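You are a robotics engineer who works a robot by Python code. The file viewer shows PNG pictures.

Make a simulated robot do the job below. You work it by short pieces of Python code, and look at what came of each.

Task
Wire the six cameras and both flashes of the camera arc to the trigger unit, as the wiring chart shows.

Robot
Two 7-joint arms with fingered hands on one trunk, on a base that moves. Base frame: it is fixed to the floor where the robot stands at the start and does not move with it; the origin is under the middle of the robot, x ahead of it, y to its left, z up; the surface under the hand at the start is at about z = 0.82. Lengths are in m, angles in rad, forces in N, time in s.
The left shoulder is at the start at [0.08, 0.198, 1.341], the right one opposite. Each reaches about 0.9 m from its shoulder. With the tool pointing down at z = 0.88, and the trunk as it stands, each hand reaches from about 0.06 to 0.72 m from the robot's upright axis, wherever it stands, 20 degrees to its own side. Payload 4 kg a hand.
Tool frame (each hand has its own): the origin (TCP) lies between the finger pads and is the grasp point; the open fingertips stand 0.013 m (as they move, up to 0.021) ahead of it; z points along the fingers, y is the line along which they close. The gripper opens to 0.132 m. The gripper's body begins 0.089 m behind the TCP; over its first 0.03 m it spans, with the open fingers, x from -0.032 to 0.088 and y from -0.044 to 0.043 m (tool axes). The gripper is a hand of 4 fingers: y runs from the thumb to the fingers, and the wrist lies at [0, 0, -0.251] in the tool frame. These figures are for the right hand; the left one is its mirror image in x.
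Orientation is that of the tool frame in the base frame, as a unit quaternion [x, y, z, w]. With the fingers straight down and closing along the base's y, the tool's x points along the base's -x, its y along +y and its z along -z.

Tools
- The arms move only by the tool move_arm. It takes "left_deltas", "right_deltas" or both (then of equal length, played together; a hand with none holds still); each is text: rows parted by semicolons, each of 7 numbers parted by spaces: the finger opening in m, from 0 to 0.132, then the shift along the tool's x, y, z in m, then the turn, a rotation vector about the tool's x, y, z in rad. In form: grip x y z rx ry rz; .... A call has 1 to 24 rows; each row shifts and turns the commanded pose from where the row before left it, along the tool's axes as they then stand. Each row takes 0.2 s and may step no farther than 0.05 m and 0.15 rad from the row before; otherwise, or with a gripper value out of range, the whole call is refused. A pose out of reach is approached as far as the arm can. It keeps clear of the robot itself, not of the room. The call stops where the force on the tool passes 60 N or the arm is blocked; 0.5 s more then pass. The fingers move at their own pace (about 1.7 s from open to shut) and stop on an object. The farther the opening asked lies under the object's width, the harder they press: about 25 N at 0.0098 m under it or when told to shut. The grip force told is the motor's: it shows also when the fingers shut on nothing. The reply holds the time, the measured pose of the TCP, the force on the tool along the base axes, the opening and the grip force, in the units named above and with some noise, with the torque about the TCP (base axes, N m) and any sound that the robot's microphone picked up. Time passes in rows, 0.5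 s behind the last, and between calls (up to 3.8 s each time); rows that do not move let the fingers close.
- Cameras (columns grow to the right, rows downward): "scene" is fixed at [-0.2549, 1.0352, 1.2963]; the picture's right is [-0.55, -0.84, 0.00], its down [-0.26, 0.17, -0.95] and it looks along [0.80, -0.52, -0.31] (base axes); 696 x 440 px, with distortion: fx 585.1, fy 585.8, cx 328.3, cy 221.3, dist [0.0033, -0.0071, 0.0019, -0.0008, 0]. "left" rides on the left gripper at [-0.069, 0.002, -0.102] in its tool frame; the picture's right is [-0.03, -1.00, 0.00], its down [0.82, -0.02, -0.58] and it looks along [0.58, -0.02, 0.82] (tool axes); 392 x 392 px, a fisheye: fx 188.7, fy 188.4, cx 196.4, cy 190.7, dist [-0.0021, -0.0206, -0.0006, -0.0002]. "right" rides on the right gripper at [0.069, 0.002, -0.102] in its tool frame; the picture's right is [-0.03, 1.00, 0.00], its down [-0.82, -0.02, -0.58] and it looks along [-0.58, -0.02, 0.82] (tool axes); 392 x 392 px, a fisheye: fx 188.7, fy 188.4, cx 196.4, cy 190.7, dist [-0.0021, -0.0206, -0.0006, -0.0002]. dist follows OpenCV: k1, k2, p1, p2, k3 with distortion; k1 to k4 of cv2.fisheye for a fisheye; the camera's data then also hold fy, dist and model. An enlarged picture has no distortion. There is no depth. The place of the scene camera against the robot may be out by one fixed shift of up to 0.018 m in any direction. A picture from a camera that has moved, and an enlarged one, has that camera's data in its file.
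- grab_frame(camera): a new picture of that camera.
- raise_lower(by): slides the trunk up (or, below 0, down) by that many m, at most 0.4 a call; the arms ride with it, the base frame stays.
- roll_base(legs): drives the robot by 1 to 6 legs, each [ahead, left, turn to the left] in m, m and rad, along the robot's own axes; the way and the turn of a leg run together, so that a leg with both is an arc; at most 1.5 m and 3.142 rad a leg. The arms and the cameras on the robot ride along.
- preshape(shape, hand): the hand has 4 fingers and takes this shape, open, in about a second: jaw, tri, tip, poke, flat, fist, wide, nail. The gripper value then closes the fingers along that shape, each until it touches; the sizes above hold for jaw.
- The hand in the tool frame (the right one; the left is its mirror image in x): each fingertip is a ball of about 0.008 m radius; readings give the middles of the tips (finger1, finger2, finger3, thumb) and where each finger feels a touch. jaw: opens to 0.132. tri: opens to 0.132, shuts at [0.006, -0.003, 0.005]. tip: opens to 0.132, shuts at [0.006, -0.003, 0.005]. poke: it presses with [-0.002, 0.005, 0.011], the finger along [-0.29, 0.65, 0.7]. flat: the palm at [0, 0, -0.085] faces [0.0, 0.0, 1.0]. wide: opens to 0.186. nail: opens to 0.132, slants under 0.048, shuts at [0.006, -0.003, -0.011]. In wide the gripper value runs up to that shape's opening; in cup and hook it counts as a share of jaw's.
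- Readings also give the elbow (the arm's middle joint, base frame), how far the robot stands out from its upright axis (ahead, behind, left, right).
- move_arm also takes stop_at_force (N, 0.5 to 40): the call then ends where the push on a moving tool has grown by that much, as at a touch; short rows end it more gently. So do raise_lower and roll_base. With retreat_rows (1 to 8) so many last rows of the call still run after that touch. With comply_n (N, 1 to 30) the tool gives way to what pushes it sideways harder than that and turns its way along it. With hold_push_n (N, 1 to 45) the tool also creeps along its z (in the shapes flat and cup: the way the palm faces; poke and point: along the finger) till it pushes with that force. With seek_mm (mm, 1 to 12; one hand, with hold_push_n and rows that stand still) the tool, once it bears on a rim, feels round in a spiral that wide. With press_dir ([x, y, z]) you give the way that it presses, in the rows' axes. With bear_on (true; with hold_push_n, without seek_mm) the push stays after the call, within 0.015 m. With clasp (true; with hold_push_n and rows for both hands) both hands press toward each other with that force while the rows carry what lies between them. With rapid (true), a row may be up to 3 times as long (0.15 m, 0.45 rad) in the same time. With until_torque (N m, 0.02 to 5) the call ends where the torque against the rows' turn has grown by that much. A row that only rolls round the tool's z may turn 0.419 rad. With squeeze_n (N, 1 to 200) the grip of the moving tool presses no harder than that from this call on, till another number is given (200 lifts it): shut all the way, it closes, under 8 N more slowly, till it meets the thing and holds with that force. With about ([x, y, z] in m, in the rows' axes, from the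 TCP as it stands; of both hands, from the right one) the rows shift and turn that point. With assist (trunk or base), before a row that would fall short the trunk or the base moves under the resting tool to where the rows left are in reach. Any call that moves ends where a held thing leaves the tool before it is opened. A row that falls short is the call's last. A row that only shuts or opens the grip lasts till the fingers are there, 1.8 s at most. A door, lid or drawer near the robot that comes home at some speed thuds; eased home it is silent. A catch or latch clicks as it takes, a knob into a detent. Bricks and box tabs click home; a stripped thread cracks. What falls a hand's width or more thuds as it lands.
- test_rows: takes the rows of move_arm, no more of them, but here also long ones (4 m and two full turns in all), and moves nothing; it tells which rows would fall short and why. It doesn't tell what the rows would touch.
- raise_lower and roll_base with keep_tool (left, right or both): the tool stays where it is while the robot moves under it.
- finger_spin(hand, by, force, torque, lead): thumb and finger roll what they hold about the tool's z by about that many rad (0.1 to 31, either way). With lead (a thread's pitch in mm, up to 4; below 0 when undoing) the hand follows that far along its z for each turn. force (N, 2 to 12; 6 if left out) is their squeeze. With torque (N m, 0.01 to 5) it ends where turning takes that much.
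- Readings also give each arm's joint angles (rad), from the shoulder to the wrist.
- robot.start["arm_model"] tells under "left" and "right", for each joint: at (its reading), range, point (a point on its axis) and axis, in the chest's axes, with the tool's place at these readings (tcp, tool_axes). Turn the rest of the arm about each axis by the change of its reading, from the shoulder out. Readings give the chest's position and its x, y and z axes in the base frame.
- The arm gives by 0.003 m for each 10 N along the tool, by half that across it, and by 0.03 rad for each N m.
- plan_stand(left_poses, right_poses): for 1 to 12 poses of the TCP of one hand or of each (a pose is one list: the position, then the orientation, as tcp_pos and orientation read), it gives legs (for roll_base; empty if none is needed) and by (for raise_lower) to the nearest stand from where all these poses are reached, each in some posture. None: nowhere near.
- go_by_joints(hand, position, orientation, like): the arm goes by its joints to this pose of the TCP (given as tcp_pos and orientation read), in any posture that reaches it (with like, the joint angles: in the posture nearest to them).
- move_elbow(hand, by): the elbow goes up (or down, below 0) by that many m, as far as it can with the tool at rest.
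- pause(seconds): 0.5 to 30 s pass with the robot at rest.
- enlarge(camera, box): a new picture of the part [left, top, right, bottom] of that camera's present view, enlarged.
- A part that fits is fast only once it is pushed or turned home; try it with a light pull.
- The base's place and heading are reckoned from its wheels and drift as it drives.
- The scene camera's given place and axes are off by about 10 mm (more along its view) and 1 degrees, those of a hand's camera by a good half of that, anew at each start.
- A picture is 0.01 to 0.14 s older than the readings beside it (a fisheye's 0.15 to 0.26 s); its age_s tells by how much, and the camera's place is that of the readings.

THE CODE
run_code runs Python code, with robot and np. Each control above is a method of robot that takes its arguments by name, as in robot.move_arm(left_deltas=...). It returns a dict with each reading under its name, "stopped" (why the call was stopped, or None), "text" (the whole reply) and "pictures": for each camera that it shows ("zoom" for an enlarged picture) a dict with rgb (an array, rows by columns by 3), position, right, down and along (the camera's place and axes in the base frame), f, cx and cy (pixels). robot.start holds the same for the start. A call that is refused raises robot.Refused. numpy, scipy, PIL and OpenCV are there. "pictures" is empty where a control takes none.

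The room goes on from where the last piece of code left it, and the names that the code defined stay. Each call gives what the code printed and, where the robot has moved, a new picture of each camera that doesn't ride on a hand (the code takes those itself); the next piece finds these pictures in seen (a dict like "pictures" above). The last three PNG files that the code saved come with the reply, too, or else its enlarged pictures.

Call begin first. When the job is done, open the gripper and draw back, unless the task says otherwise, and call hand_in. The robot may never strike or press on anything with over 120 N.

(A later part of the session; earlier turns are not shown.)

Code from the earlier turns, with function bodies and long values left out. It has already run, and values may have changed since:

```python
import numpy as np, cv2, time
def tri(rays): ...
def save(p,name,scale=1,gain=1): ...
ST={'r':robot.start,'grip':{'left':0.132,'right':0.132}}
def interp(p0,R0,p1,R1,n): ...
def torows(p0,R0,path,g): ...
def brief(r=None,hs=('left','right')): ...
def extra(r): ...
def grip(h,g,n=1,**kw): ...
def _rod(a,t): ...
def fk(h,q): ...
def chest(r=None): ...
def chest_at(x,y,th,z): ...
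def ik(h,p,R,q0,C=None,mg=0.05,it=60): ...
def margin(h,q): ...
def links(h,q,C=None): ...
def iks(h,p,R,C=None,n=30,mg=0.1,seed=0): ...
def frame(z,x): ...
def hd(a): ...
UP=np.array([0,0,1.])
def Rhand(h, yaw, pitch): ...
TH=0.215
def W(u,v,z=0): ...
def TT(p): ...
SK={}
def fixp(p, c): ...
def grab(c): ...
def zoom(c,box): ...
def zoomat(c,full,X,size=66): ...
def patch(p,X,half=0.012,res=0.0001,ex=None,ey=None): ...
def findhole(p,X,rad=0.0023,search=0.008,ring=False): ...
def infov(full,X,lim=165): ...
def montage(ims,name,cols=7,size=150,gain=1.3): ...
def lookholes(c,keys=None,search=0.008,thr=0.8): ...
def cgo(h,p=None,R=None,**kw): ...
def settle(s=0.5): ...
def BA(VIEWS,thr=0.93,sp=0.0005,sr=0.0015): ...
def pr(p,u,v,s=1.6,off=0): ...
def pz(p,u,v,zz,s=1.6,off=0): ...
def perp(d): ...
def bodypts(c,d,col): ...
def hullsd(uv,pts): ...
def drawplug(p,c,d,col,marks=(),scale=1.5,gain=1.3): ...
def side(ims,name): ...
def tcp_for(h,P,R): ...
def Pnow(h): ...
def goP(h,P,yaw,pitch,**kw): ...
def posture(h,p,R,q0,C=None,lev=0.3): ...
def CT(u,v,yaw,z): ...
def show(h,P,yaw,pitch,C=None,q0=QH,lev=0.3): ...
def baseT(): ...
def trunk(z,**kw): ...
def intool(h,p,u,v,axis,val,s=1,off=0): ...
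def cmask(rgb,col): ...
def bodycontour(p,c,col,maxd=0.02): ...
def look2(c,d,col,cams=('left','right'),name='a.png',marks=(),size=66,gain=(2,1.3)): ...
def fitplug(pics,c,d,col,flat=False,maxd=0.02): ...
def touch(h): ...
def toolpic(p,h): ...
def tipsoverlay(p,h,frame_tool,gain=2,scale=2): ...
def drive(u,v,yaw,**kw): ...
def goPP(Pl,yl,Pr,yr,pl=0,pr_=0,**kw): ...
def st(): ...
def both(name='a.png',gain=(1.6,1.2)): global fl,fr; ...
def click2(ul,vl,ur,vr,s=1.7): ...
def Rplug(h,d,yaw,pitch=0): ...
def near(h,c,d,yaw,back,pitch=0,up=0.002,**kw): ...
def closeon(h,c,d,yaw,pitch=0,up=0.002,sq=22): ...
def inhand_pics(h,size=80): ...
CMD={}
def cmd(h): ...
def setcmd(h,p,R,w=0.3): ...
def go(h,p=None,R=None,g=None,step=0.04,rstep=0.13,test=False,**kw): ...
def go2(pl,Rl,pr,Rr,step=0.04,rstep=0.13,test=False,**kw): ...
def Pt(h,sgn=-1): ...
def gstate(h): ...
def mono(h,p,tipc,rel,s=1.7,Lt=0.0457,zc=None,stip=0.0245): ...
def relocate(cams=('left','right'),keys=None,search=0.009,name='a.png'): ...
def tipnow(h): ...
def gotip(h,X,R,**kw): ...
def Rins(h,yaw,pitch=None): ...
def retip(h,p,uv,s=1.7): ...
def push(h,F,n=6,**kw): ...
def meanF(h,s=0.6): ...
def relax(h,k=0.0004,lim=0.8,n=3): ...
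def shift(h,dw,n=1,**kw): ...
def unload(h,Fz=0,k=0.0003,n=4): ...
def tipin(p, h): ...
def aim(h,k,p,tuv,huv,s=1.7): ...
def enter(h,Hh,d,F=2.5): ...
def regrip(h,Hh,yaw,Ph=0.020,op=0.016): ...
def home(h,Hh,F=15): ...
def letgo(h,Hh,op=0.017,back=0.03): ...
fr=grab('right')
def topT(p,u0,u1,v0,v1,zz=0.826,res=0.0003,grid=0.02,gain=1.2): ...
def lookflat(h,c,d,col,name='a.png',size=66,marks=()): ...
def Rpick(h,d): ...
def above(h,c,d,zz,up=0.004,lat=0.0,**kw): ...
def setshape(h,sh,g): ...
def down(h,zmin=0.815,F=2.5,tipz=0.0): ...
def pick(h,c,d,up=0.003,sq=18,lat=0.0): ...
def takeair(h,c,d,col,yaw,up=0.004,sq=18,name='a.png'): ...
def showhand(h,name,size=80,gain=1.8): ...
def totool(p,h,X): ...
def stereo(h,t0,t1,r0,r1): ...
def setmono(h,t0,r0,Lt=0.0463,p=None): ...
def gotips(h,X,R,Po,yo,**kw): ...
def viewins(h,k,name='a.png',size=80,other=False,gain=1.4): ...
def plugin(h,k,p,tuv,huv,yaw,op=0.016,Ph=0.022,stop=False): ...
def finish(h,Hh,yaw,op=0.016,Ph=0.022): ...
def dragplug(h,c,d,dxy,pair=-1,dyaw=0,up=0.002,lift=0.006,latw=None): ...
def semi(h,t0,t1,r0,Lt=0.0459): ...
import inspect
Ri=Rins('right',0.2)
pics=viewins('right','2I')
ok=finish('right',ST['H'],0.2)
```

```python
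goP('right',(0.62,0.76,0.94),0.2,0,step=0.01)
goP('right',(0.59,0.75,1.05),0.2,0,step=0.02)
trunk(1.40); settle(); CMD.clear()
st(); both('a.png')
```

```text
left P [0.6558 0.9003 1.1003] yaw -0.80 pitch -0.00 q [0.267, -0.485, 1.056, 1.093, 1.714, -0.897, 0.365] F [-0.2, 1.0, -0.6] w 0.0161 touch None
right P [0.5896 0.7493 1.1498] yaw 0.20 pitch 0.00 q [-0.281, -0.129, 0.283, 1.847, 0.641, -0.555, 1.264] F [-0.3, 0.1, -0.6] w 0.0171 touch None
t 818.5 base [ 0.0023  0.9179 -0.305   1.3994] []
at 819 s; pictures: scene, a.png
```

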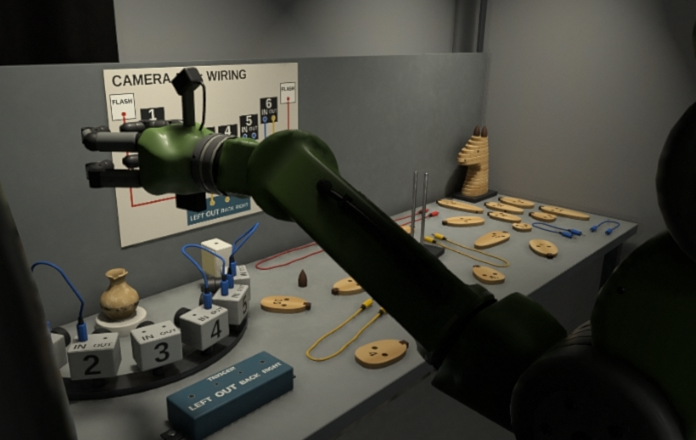

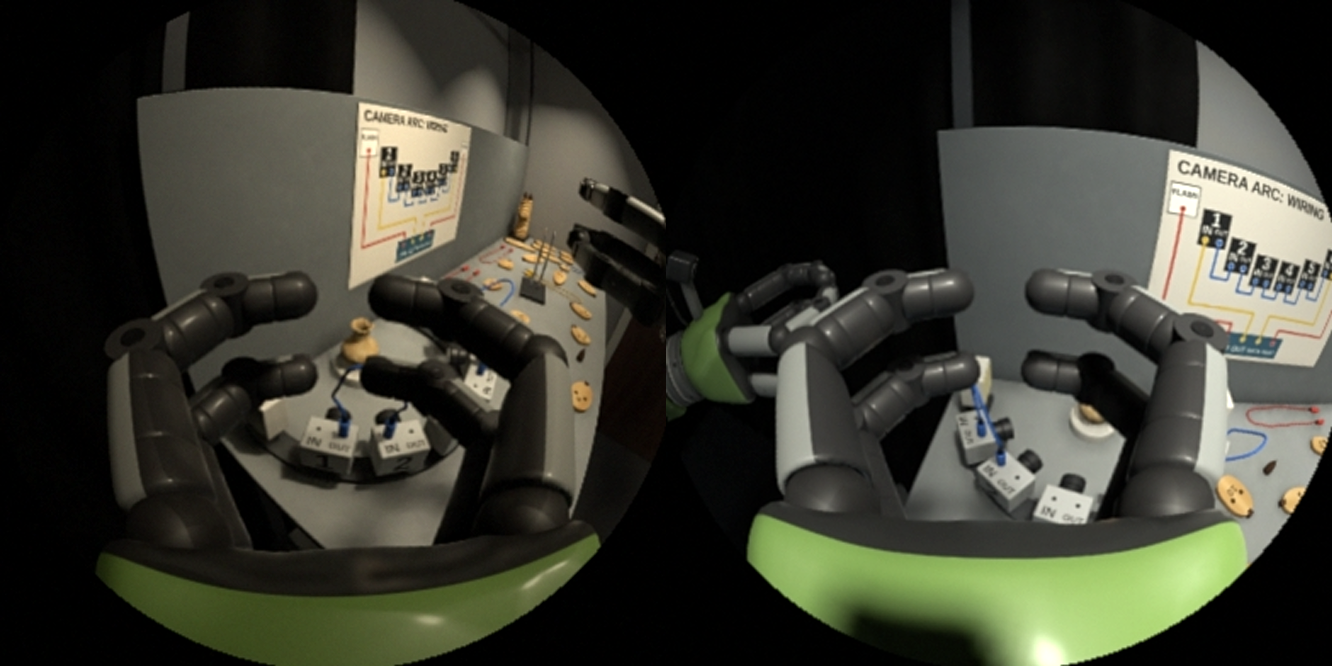

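```python
print(ST['r']['stands out'])
C=CT(*baseT())
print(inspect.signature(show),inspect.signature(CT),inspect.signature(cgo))
goP('left',(0.66,0.93,1.16),-0.5,0.2,step=0.03)
goP('right',(0.60,0.60,1.13),-0.1,0.6,step=0.03)
goP('right',(0.48,0.53,1.03),-0.3,np.pi/2,step=0.03)
st(); print(ST['r']['stands out'])
```

```text
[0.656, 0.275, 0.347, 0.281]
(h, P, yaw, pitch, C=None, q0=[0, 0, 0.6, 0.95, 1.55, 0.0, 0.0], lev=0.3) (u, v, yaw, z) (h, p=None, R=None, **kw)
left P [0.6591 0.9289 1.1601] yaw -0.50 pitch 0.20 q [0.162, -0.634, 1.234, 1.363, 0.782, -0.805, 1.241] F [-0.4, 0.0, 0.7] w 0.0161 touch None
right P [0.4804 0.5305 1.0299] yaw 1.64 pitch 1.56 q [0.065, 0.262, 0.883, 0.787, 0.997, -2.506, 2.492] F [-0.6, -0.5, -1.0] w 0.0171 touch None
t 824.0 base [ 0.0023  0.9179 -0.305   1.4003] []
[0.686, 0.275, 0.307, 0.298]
at 824 s; pictures: scene
```

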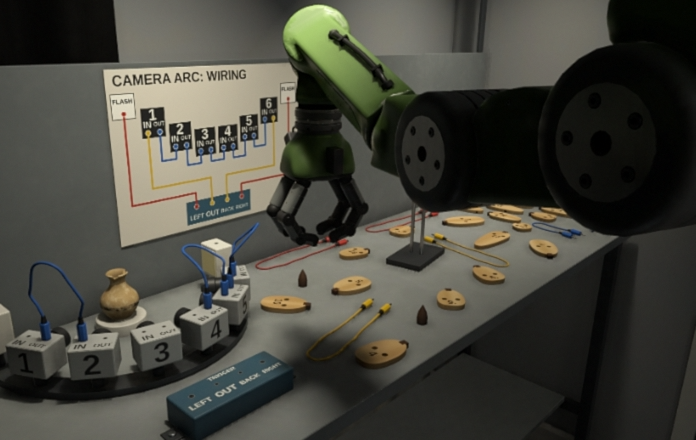

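```python
goP('right',(0.40,0.56,1.04),-0.3,np.pi/2,step=0.03)
st()
drive(0.0,0.45,0.0)
drive(0.02,-0.03,0.0)
CMD.clear(); st(); both('a.png')
```

```text
left P [0.6585 0.9292 1.1602] yaw -0.50 pitch 0.20 q [0.161, -0.567, 1.094, 1.433, 0.782, -0.801, 1.239] F [0.1, -0.4, 0.2] w 0.0161 touch None
right P [0.3993 0.56   1.0416] yaw -1.05 pitch 1.57 q [0.065, -0.223, 1.288, 0.895, 1.03, -2.562, 2.541] F [0.4, -0.4, 0.8] w 0.0171 touch None
t 825.6 base [ 0.0023  0.9179 -0.305   1.4145] []
base [ 0.0014  0.4513 -0.003   1.4147]
base [ 0.0245 -0.0319 -0.002   1.4163]
left P [0.6509 0.1778 1.1603] yaw -0.19 pitch 0.21 q [0.161, -0.567, 1.094, 1.433, 0.782, -0.801, 1.239] F [-1.3, 0.2, 0.1] w 0.0161 touch None
right P [ 0.5137 -0.2518  1.0405] yaw -1.68 pitch 1.57 q [0.063, -0.223, 1.288, 0.895, 1.03, -2.562, 2.541] F [0.3, 0.1, -0.6] w 0.0171 touch None
t 833.5 base [ 0.0245 -0.0319 -0.002   1.4163] []
at 833 s; pictures: scene, a.png
```

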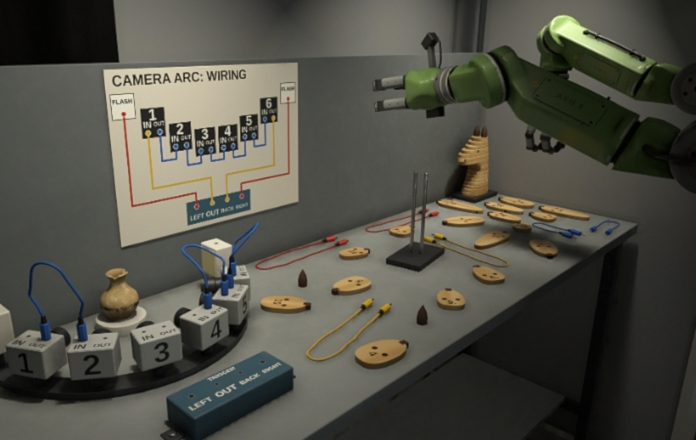

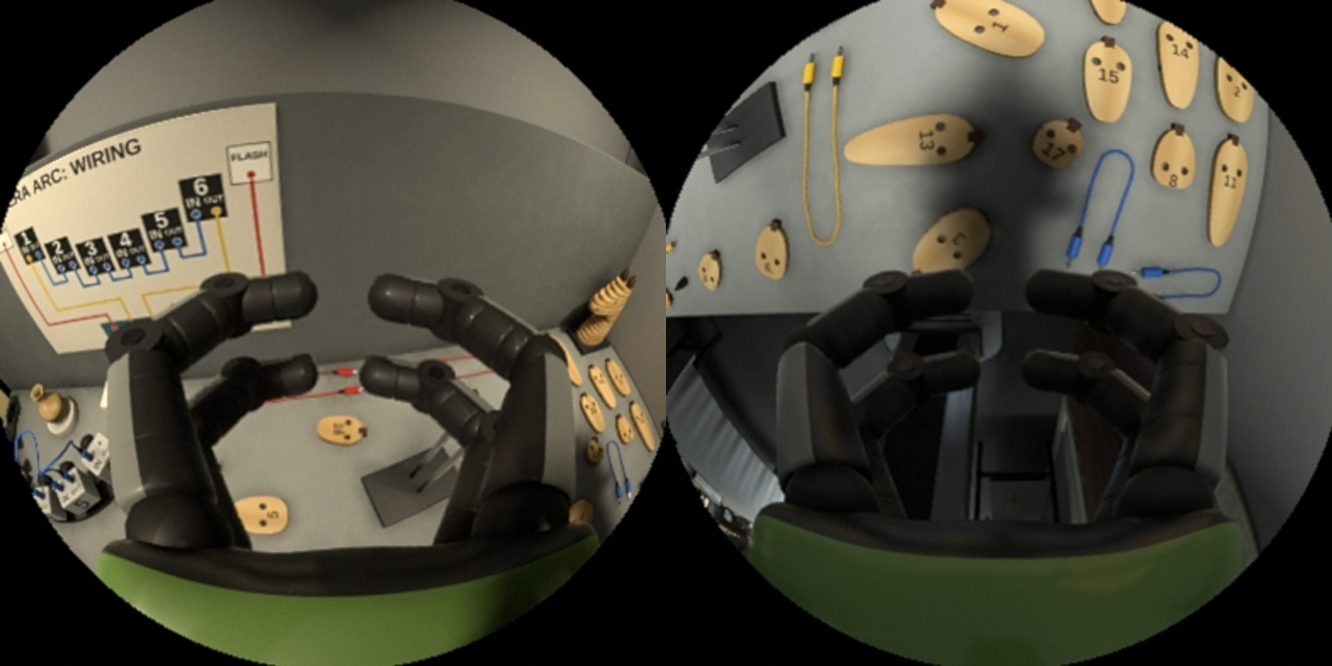

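```python
goP('right',(0.45,-0.33,0.97),0.0,np.pi/2,step=0.03); settle()
z=zoomat('right',grab('right'),W(0.50,-0.38,0.826),300)
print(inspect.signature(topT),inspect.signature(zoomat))
save(topT(z,0.38,0.70,-0.60,-0.22,res=0.0005),'a.png'); st()
```

```text
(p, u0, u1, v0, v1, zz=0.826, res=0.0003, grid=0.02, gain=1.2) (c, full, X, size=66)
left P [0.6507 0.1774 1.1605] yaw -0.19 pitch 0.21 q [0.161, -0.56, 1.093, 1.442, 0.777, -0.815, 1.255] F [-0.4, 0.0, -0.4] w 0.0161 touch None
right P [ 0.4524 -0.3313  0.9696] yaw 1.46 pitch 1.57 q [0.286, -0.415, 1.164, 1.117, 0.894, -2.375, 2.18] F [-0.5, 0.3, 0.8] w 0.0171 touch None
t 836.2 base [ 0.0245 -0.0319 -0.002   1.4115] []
at 836 s; pictures: scene, a.png
```

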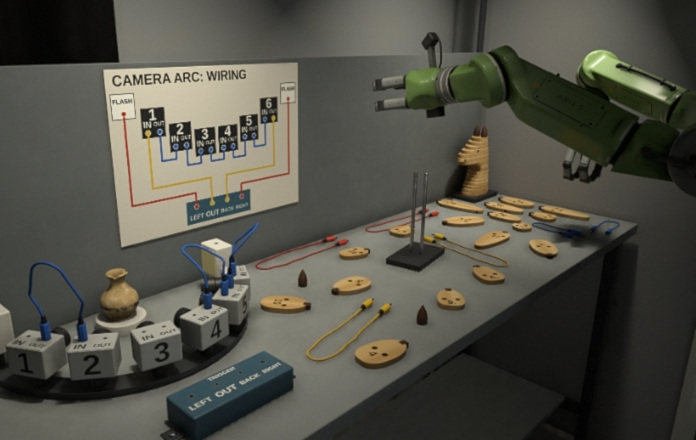

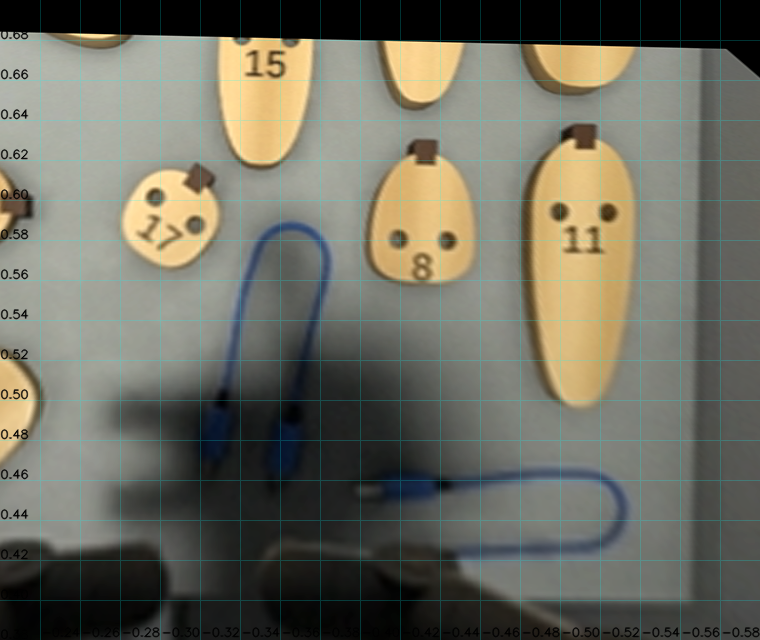

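```python
setshape('right','tip',0.021)
c=W(0.483,-0.307,0.8267); d=hd(TH+np.pi-0.18)
above('right',c,d,0.885,step=0.02); settle()
c,d=lookflat('right',c,d,'b'); st()
```

```text
Traceback (most recent call last):
  File "code124", line 4, in <module>
    c,d=lookflat('right',c,d,'b'); st()
        ~~~~~~~~^^^^^^^^^^^^^^^^^
  File "code83", line 4, in lookflat
    if out is None: save(drawplug(z,None,None,col,[c]),name); raise RuntimeError('no plug')
                                                              ^^^^^^^^^^^^^^^^^^^^^^^^^^^^^
RuntimeError: no plug
at 842 s; pictures: scene, a.png
```

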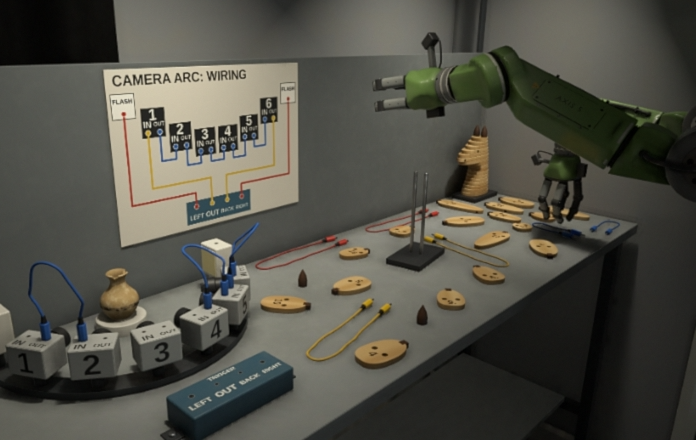

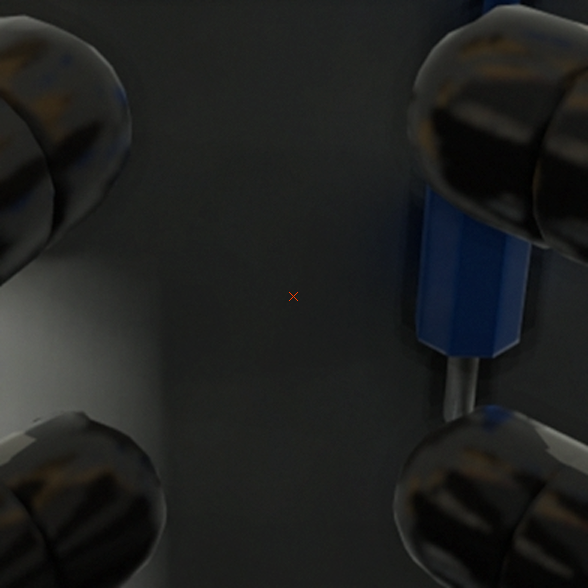

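```python
c=W(0.4825,-0.3275,0.8267); d=hd(TH+np.pi-0.18)
above('right',c,d,0.885,step=0.02); settle()
c,d=lookflat('right',c,d,'b'); st()
```

```text
plug [ 0.487  -0.3302  0.8267] [-0.7022  0.712   0.    ] res 1.97
left P [0.6512 0.1773 1.1604] yaw -0.19 pitch 0.20 q [0.161, -0.56, 1.107, 1.449, 0.77, -0.836, 1.278] F [-1.2, 0.1, -0.6] w 0.0161 touch None
right P [ 0.488  -0.3293  0.885 ] yaw -0.20 pitch 1.57 q [0.264, -0.206, 0.911, 0.967, 0.691, -2.051, 2.18] F [0.0, 0.4, -0.5] w 0.0206 touch None
t 842.9 base [ 0.0245 -0.0319 -0.002   1.4038] []
at 843 s; pictures: scene, a.png
```

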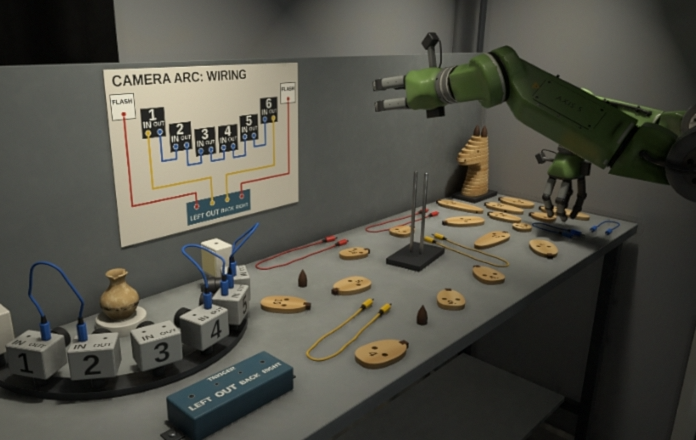

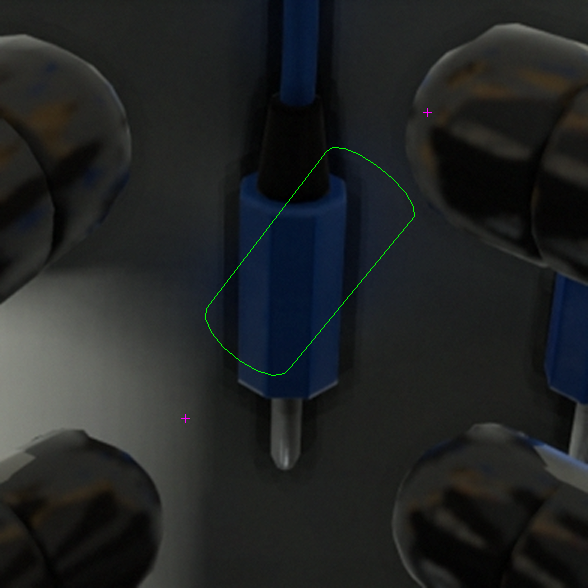

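```python
CTH={'b':0.25,'y':0.27,'r':0.27}
def cmask(rgb,col):
    a=cv2.GaussianBlur(rgb.astype(np.float32),(0,0),1.0); R,G,B=a[...,0],a[...,1],a[...,2]; s=R+G+B+8
    if col=='b': return ((B-R)/s>CTH['b'])
    if col=='y': return ((0.5*(R+G)-B)/s>CTH['y'])&(G>0.6*R)
    return ((R-0.5*(G+B))/s>CTH['r'])&(G<0.55*R)
c=W(0.4825,-0.3275,0.8267); d=hd(TH+np.pi-0.18)
c,d=lookflat('right',c,d,'b')
```

```text
plug [ 0.4853 -0.328   0.8267] [-0.973   0.2306  0.    ] res 0.20
at 843 s; pictures: a.png
```

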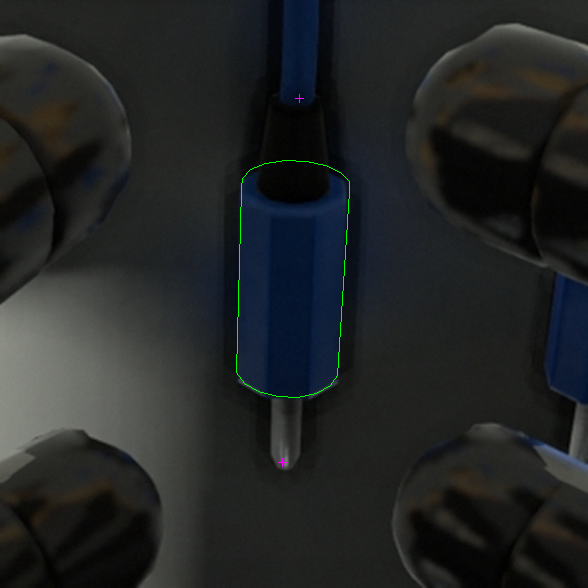

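```python
c2,d2=dragplug('right',c,d,W(0.006,0.028,0)-W(0,0,0),dyaw=-0.1)
setshape('right','nail',0.019)
above('right',c2,d2,0.875,step=0.02); settle()
c,d=lookflat('right',c2,d2,'b'); both('b.png')
```

```text
STOP stopped in row 14 (right hand): the force on the tool changed by as much as was asked; the commanded pose now lies on the row's line, as far along as the tool got
P z 0.8299 [[0.0184, 0.0169, 0.0145], None, None, None]
[None, [-0.0194, 0.005, 0.0058], [-0.0179, -0.0062, 0.0083], None]
[None, [-0.019, 0.0055, 0.0121], [-0.0192, -0.0056, 0.0125], None]
STOP stopped in row 3 (right hand): the force on the tool changed by as much as was asked; the commanded pose now lies on the row's line, as far along as the tool got
plug [ 0.493  -0.299   0.8267] [-0.9405  0.3398  0.    ] res 0.34
at 861 s; pictures: scene, a.png, b.png
```

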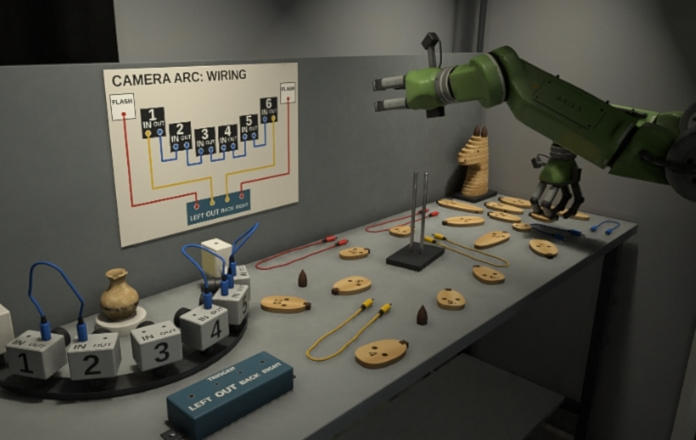

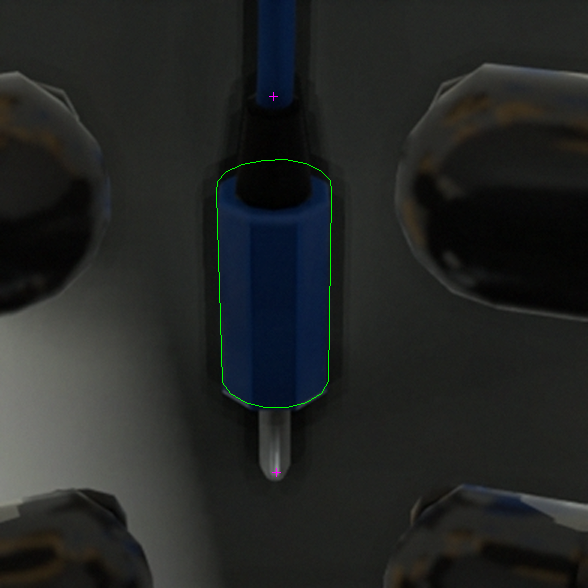

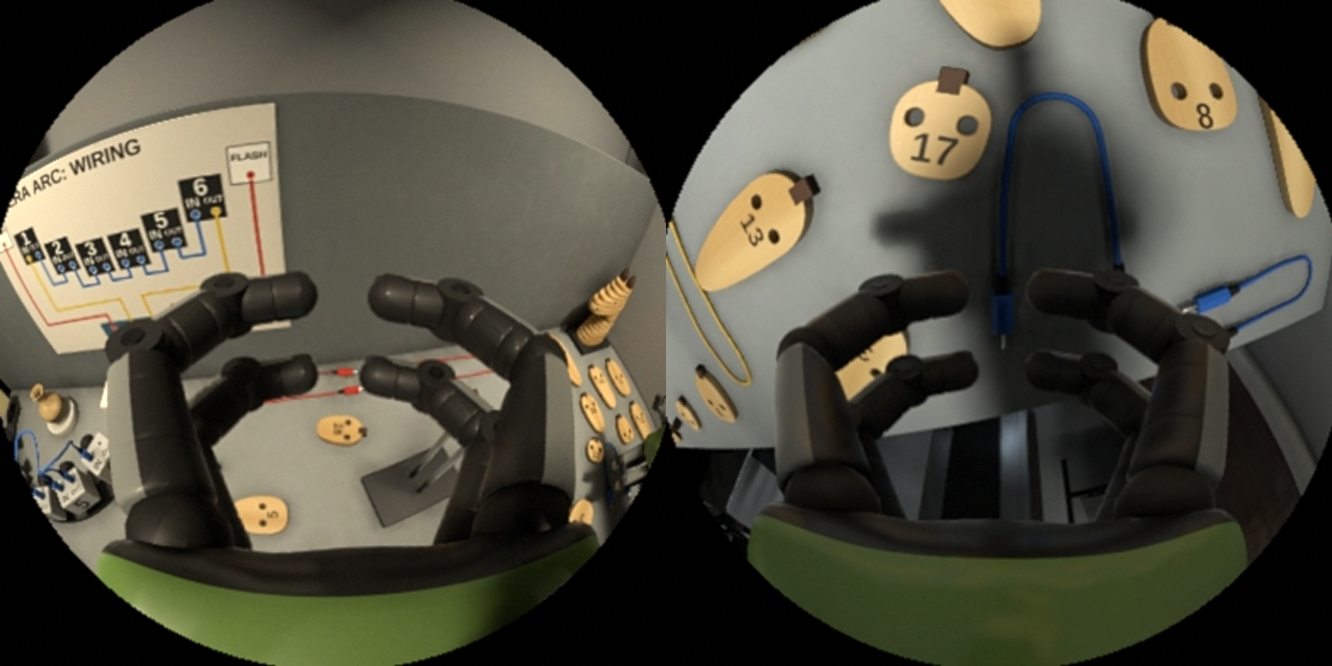

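```python
pick('right',c,d,up=0.003)
showhand('right','a.png'); st()
```

```text
STOP stopped in row 17 (right hand): the force on the tool changed by as much as was asked; the commanded pose now lies on the row's line, as far along as the tool got
P z 0.8252 None
P z 0.8237 [None, [-0.0195, 0.0169, -0.0023], [-0.019, -0.016, -0.0027], [0.0187, -0.0176, -0.0029]]
right NO GRIP [[0.0174, 0.0057, -0.0018], None, None, [0.018, -0.0048, -0.0008]]
right grip: ahead of pads -0.3 mm, skew -0.3, z -11.9, x -18.5, halfgap 11.1, gf 18 Q [0.0176, 0.005, -0.0025] [0.0192, -0.0058, -0.0031]
right grip: ahead of pads -1.0 mm, skew -0.7, z -12.6, x -19.1, halfgap 11.1, gf 18 Q None None
right grip: ahead of pads -0.2 mm, skew 0.1, z -11.8, x -18.9, halfgap 11.1, gf 18 Q None None
left P [0.6505 0.1766 1.1611] yaw -0.19 pitch 0.20 q [0.161, -0.56, 1.107, 1.449, 0.77, -0.836, 1.278] F [0.7, 0.0, -1.3] w 0.0161 touch None
right P [ 0.4969 -0.2997  0.8386] yaw 0.18 pitch 1.57 q [0.197, -0.159, 0.836, 0.859, 0.59, -1.855, 2.313] F [-0.1, 0.4, 1.2] w 0.0012 touch [None, [-0.0193, 0.0061, -0.0117], [-0.0185, -0.0061, -0.0118], None]
t 872.6 base [ 0.0245 -0.0319 -0.002   1.4028] []
at 873 s; pictures: scene, a.png
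```

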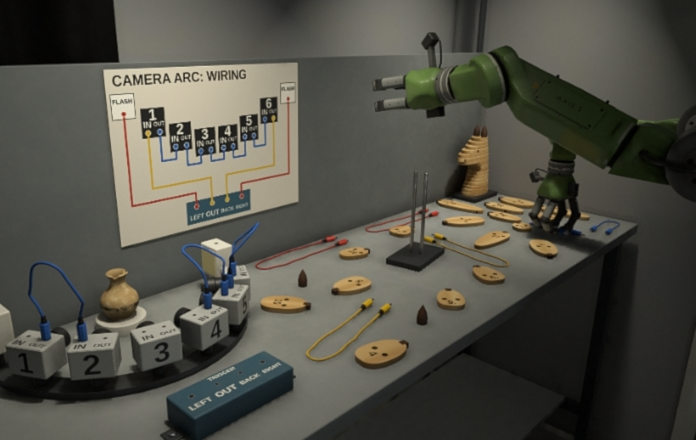

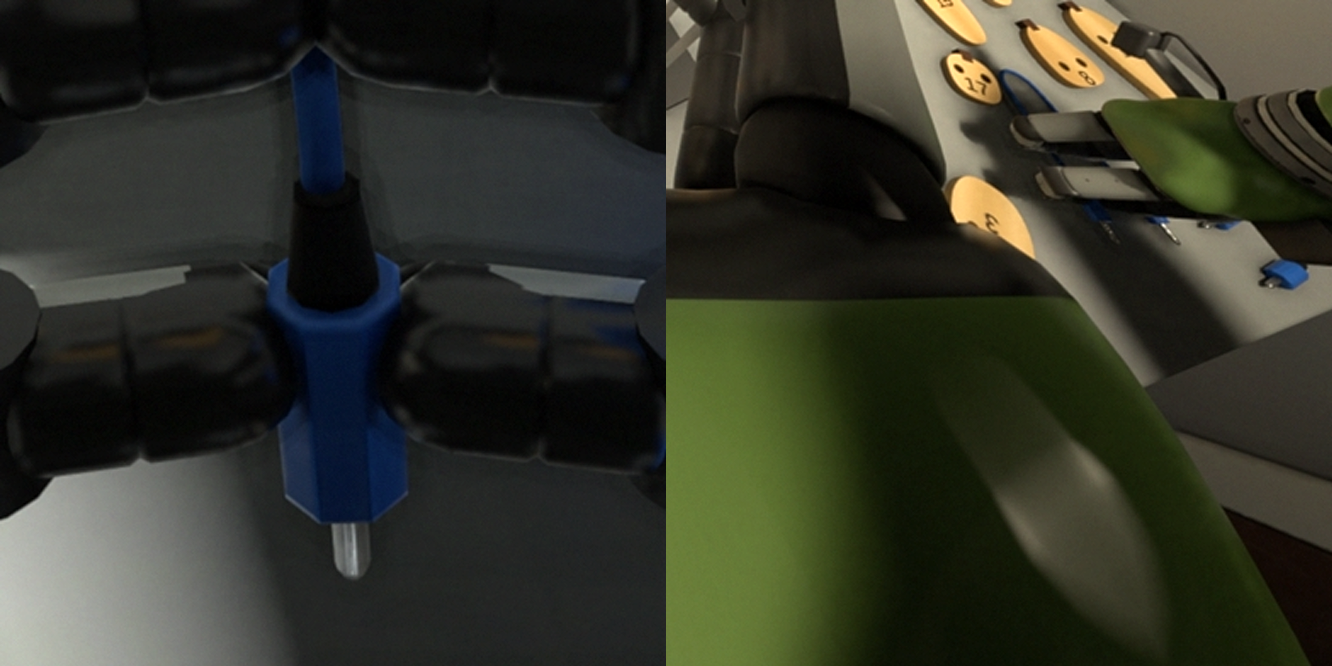

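```python
R=cmd('right')[1]
cgo('right',tcp_for('right',W(0.475,-0.325,0.96),R),R,step=0.015)
cgo('right',tcp_for('right',W(0.46,-0.33,1.08),R),R,step=0.015); gstate('right')
goP('right',(0.56,-0.25,1.12),0.1,0.8,step=0.02,rstep=0.08); gstate('right')
goP('right',(0.63,-0.15,1.19),0.4,0.0,step=0.02,rstep=0.08); gstate('right')
settle(); st(); both('a.png')
```

```text
right grip: ahead of pads -0.6 mm, skew 0.0, z -12.2, x -19.0, halfgap 11.1, gf 18 Q None None
right grip: ahead of pads 0.3 mm, skew 0.2, z -11.3, x -18.2, halfgap 11.1, gf 18 Q None None
right grip: ahead of pads -0.3 mm, skew -0.2, z -11.9, x -18.6, halfgap 11.1, gf 18 Q None None
left P [0.6505 0.1768 1.1611] yaw -0.19 pitch 0.20 q [0.161, -0.588, 1.168, 1.415, 0.77, -0.836, 1.278] F [-0.6, 0.4, -0.2] w 0.0161 touch None
right P [ 0.6319 -0.1515  1.1899] yaw 0.39 pitch 0.00 q [0.065, -0.384, 0.653, 1.815, 0.984, -0.784, 1.119] F [0.3, -0.5, -0.6] w 0.0004 touch [None, [-0.0189, 0.0066, -0.0119], [-0.0178, -0.0057, -0.0118], None]
t 884.0 base [ 0.0245 -0.0319 -0.002   1.3966] []
at 885 s; pictures: scene, a.png
```

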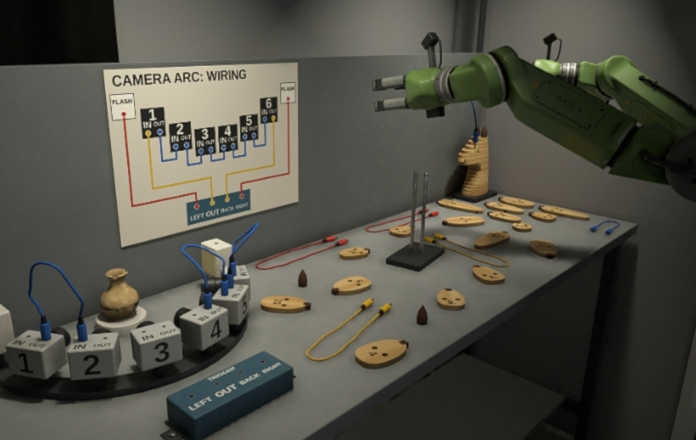

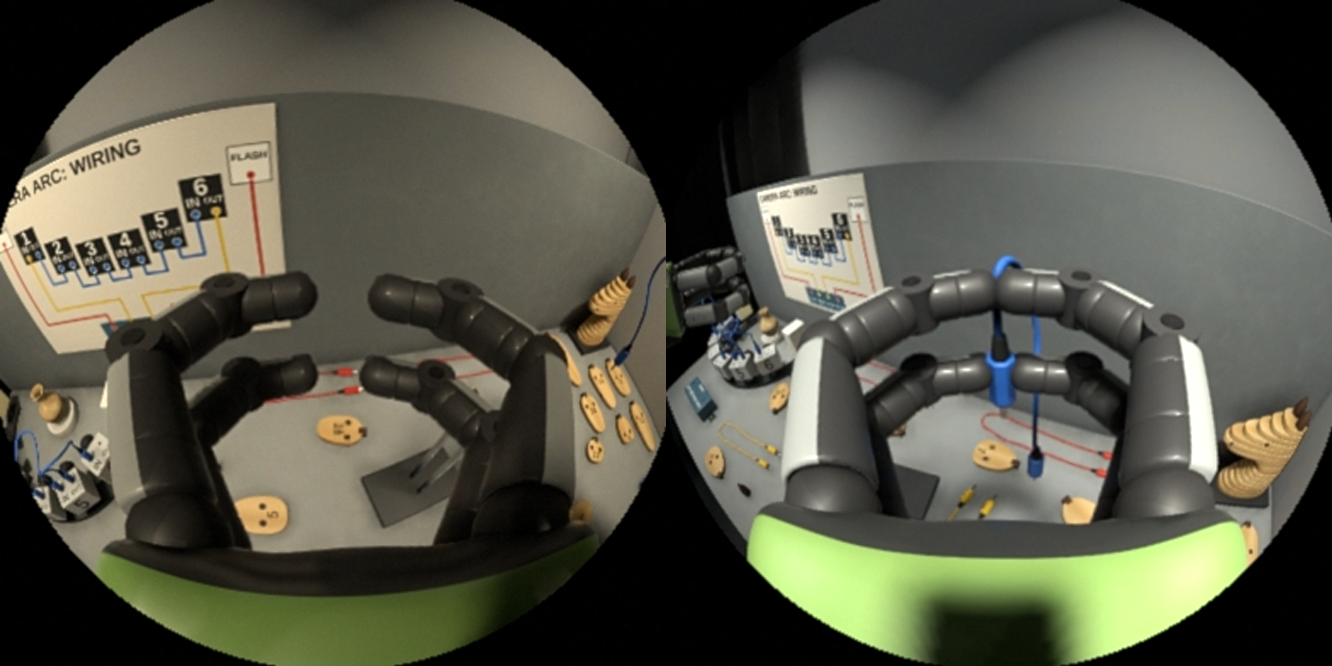

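```python
for b in [(-0.02,0.72,0,1.30),(-0.05,0.65,0.1,1.30),(-0.05,0.72,0.0,1.28)]:
    C=CT(*b); print(b)
    show('left',(0.669,0.759,0.92),-0.1,0,C=C)
    show('right',(0.645,0.668,0.995),0.65,0,C=C)
    show('right',(0.649,0.714,0.92),0.17,0,C=C)
```

```text
(-0.02, 0.72, 0, 1.3)
left (0.669, 0.759, 0.92) -0.1 q [-0.35  0.    0.35  1.18  1.35  0.29  0.08] err 0.0000 mg 0.80 elbow [0.14 0.88 0.99] wrist [0.43 0.78 0.94]
right (0.645, 0.668, 0.995) 0.65 q [ 0.   -0.3   1.01  0.9   1.72 -0.76  0.26] err 0.0000 mg 0.65 elbow [0.14 0.52 1.04] wrist [0.45 0.52 1.01]
right (0.649, 0.714, 0.92) 0.17 q [-0.41 -0.04  0.35  1.22  1.35  0.28  0.09] err 0.0000 mg 0.80 elbow [0.13 0.55 0.98] wrist [0.41 0.67 0.94]
(-0.05, 0.65, 0.1, 1.3)
left (0.669, 0.759, 0.92) -0.1 q [-0.27  0.27  0.01  1.26  1.05  0.09  0.48] err 0.0000 mg 0.46 elbow [0.13 0.83 0.99] wrist [0.43 0.78 0.94]
right (0.645, 0.668, 0.995) 0.65 q [-0.05 -0.22  0.96  0.86  1.66 -0.58  0.22] err 0.0000 mg 0.69 elbow [0.15 0.47 1.04] wrist [0.45 0.52 1.01]
right (0.649, 0.714, 0.92) 0.17 q [-0.43  0.13  0.26  1.11  1.29  0.43  0.08] err 0.0000 mg 0.72 elbow [0.15 0.52 0.99] wrist [0.41 0.67 0.94]
(-0.05, 0.72, 0.0, 1.28)
left (0.669, 0.759, 0.92) -0.1 q [-0.32  0.05  0.44  1.06  1.42  0.26  0.02] err 0.0000 mg 0.89 elbow [0.14 0.88 0.98] wrist [0.43 0.78 0.94]
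right (0.645, 0.668, 0.995) 0.65 q [ 0.   -0.2   1.06  0.75  1.71 -0.76  0.27] err 0.0000 mg 0.60 elbow [0.14 0.52 1.03] wrist [0.45 0.52 1.01]
right (0.649, 0.714, 0.92) 0.17 q [-0.38  0.    0.45  1.1   1.43  0.24  0.02] err 0.0000 mg 0.91 elbow [0.13 0.56 0.98] wrist [0.41 0.67 0.94]
at 885 s; pictures: none, as the robot has not moved
```

```python
trunk(1.43); 
drive(-0.06,0.05,0.0); drive(-0.04,0.72,0.0); CMD.clear(); gstate('right')
trunk(1.38,keep_tool='both'); settle(); CMD.clear()
goPP((0.62,0.83,1.08),-0.6,(0.60,0.68,1.17),0.55,step=0.02,rstep=0.08); settle(1.5)
st(); both('a.png')
```

```text
base [-0.059   0.0498  0.003   1.4291]
base [-0.0409  0.7125  0.003   1.4295]
right grip: ahead of pads 0.0 mm, skew 0.0, z -11.6, x -18.7, halfgap 11.1, gf 18 Q None None
left P [0.6195 0.8295 1.0798] yaw -0.60 pitch 0.00 q [0.145, -0.194, 0.675, 1.25, 1.634, -0.887, 0.463] F [0.0, 0.5, -0.6] w 0.0161 touch None
right P [0.6016 0.6802 1.1702] yaw 0.55 pitch 0.00 q [-0.108, -0.168, 0.553, 1.67, 0.988, -0.749, 1.084] F [-0.9, -0.7, -0.8] w 0.0003 touch [None, [-0.0196, 0.0059, -0.0121], [-0.018, -0.0071, -0.0119], None]
t 918.7 base [-0.0409  0.7125  0.003   1.3858] []
at 919 s; pictures: scene, a.png
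```

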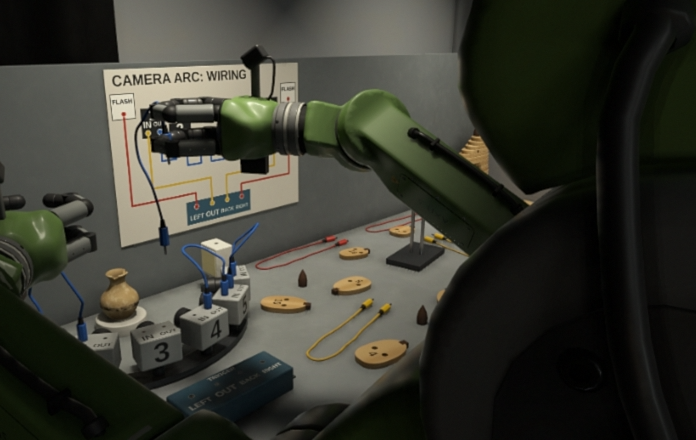

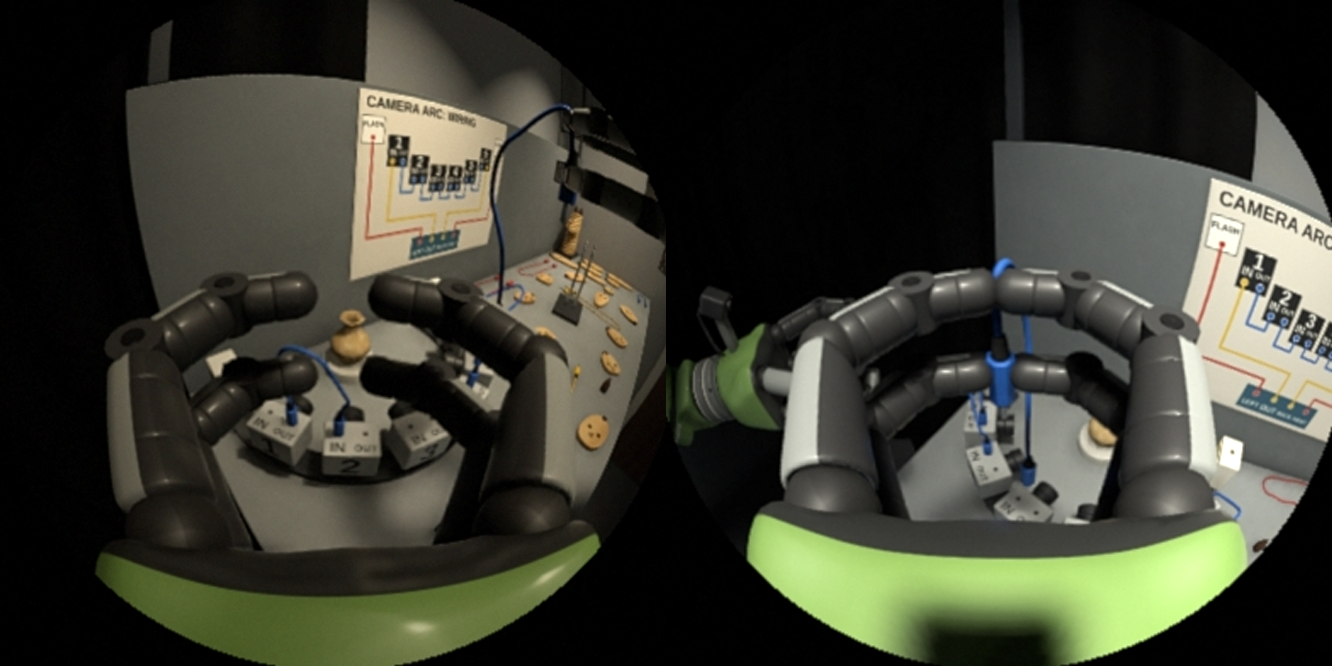

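```python
X,e=tri([pr(seen['scene'],164,236,1),pr(fr,1028,472,1.7,666)]); print(TT(X),e)
t=TT(X)
grip('left',0.028)
goP('left',(t[0]-0.075*np.cos(0.6),t[1]+0.075*np.sin(0.6),t[2]+0.004),-0.6,0,step=0.02); settle(1)
both('a.png')
```

```text
[0.6378 0.687  1.034 ] [0.009962399107604901, 0.00996239910760497]
at 922 s; pictures: scene, a.png
```

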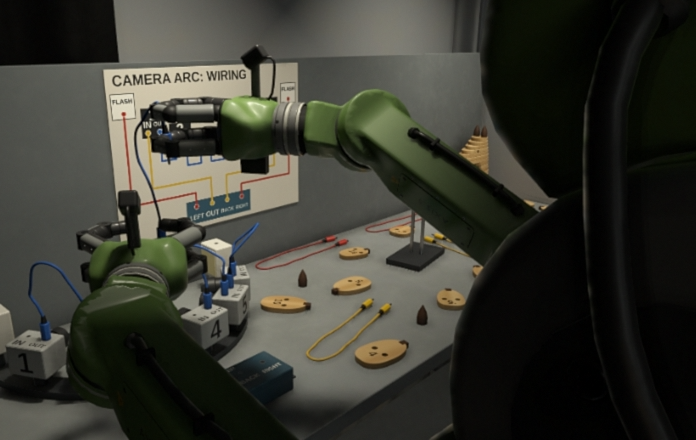

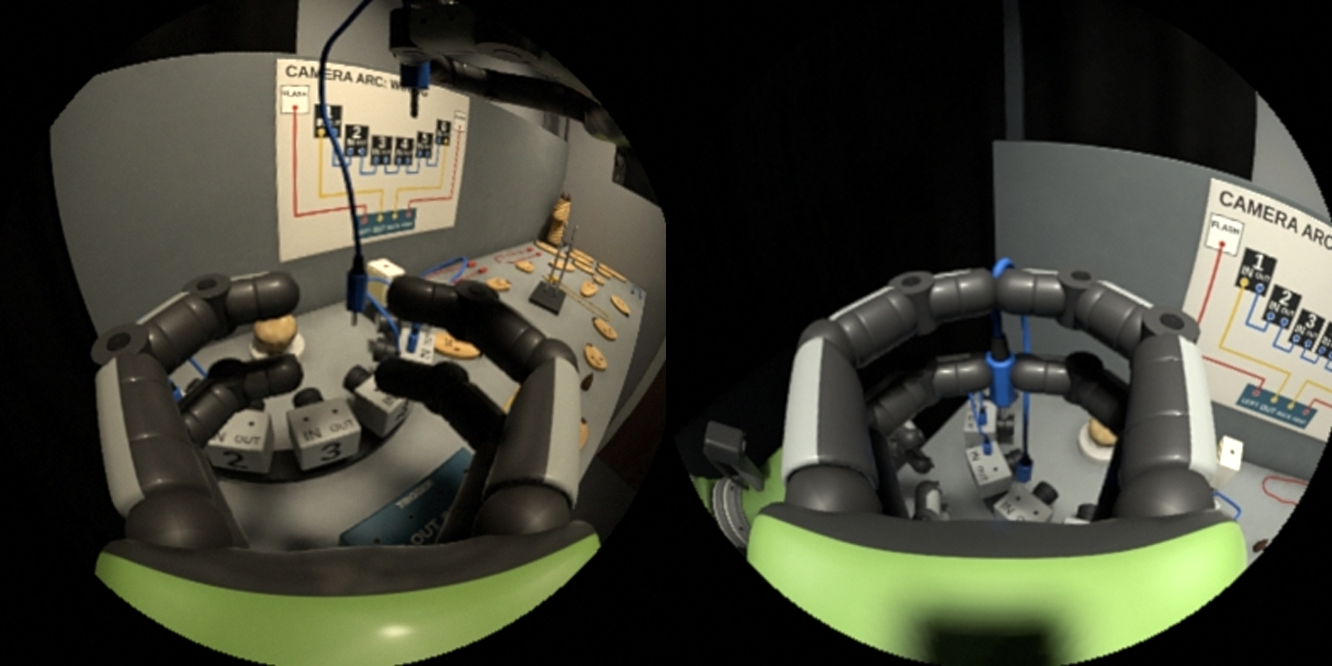

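```python
c=click2(356,289,1024,468)
settle(2)
showhand('right','b.png')
c,d=look2(c,-UP,'b')
```

```text
click [0.6271 0.6809 1.0412] [0.0011 0.0011]
plug [0.6315 0.6766 1.035 ] [-0.4034  0.3691 -0.8373] res 0.80 (2, 2.38)
at 924 s; pictures: scene, b.png, a.png
```

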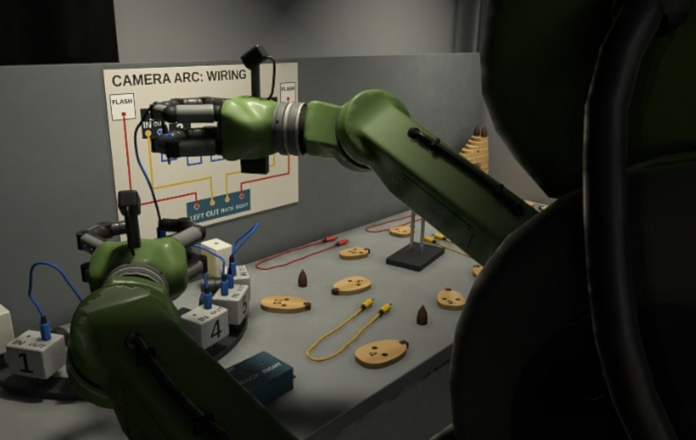

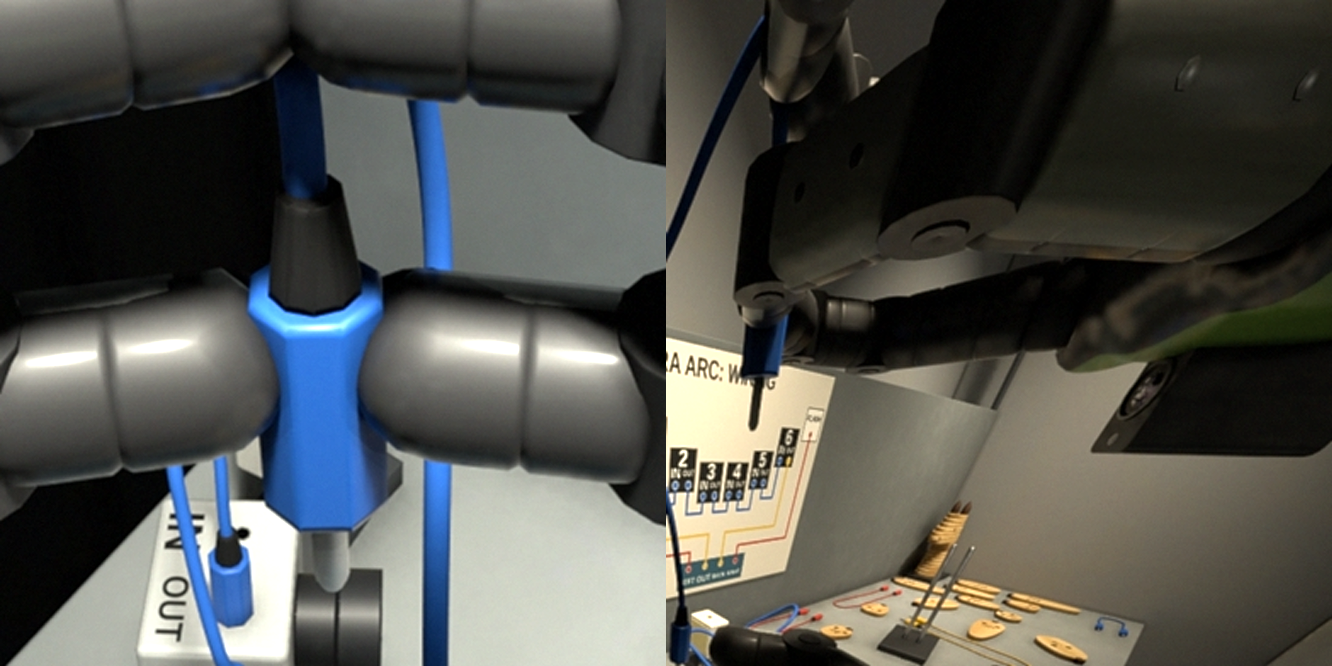

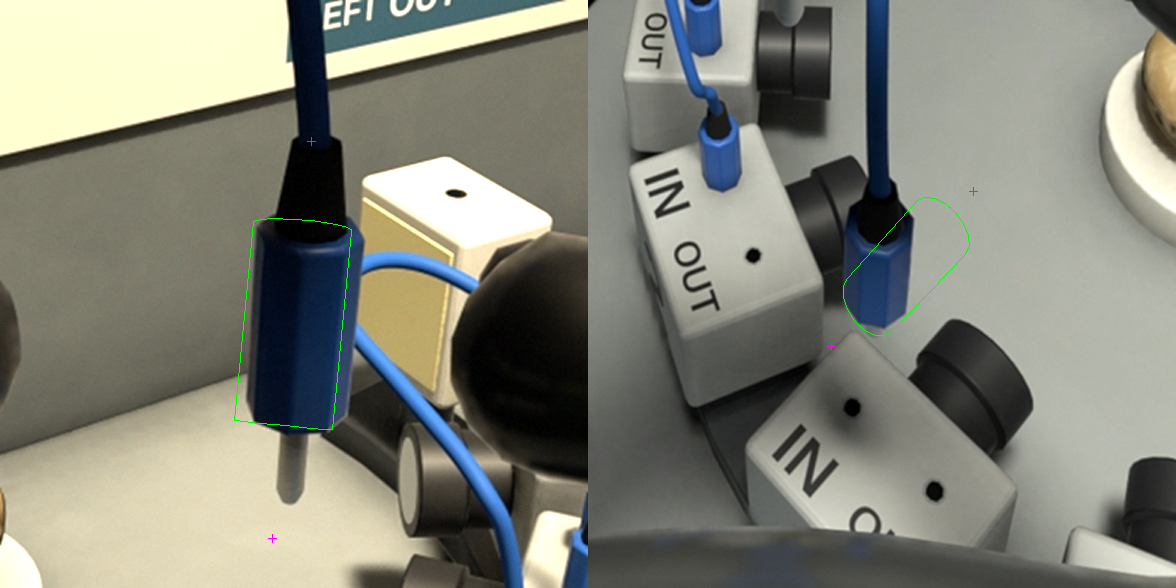

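```python
semi('right',(332,572),(752,425),(305,187))
drive(-0.11,0.82,0.0); CMD.clear(); settle(4)
both('b.png')
c=c+W(-0.07,0.1075,0)-W(0,0,0)
c,d=look2(c,-UP,'b')
```

```text
right stereo tip [-0.0471  0.0009 -0.0095] used (array([-0.0456,  0.0008, -0.0094]), array([-0.9983,  0.0347, -0.0468])) miss 1.07
base [-0.1107  0.8172  0.001   1.3852]
plug [0.5606 0.7797 1.0368] [ 0.2414  0.1128 -0.9638] res 0.57 (2, 0.02)
at 931 s; pictures: scene, b.png, a.png
```

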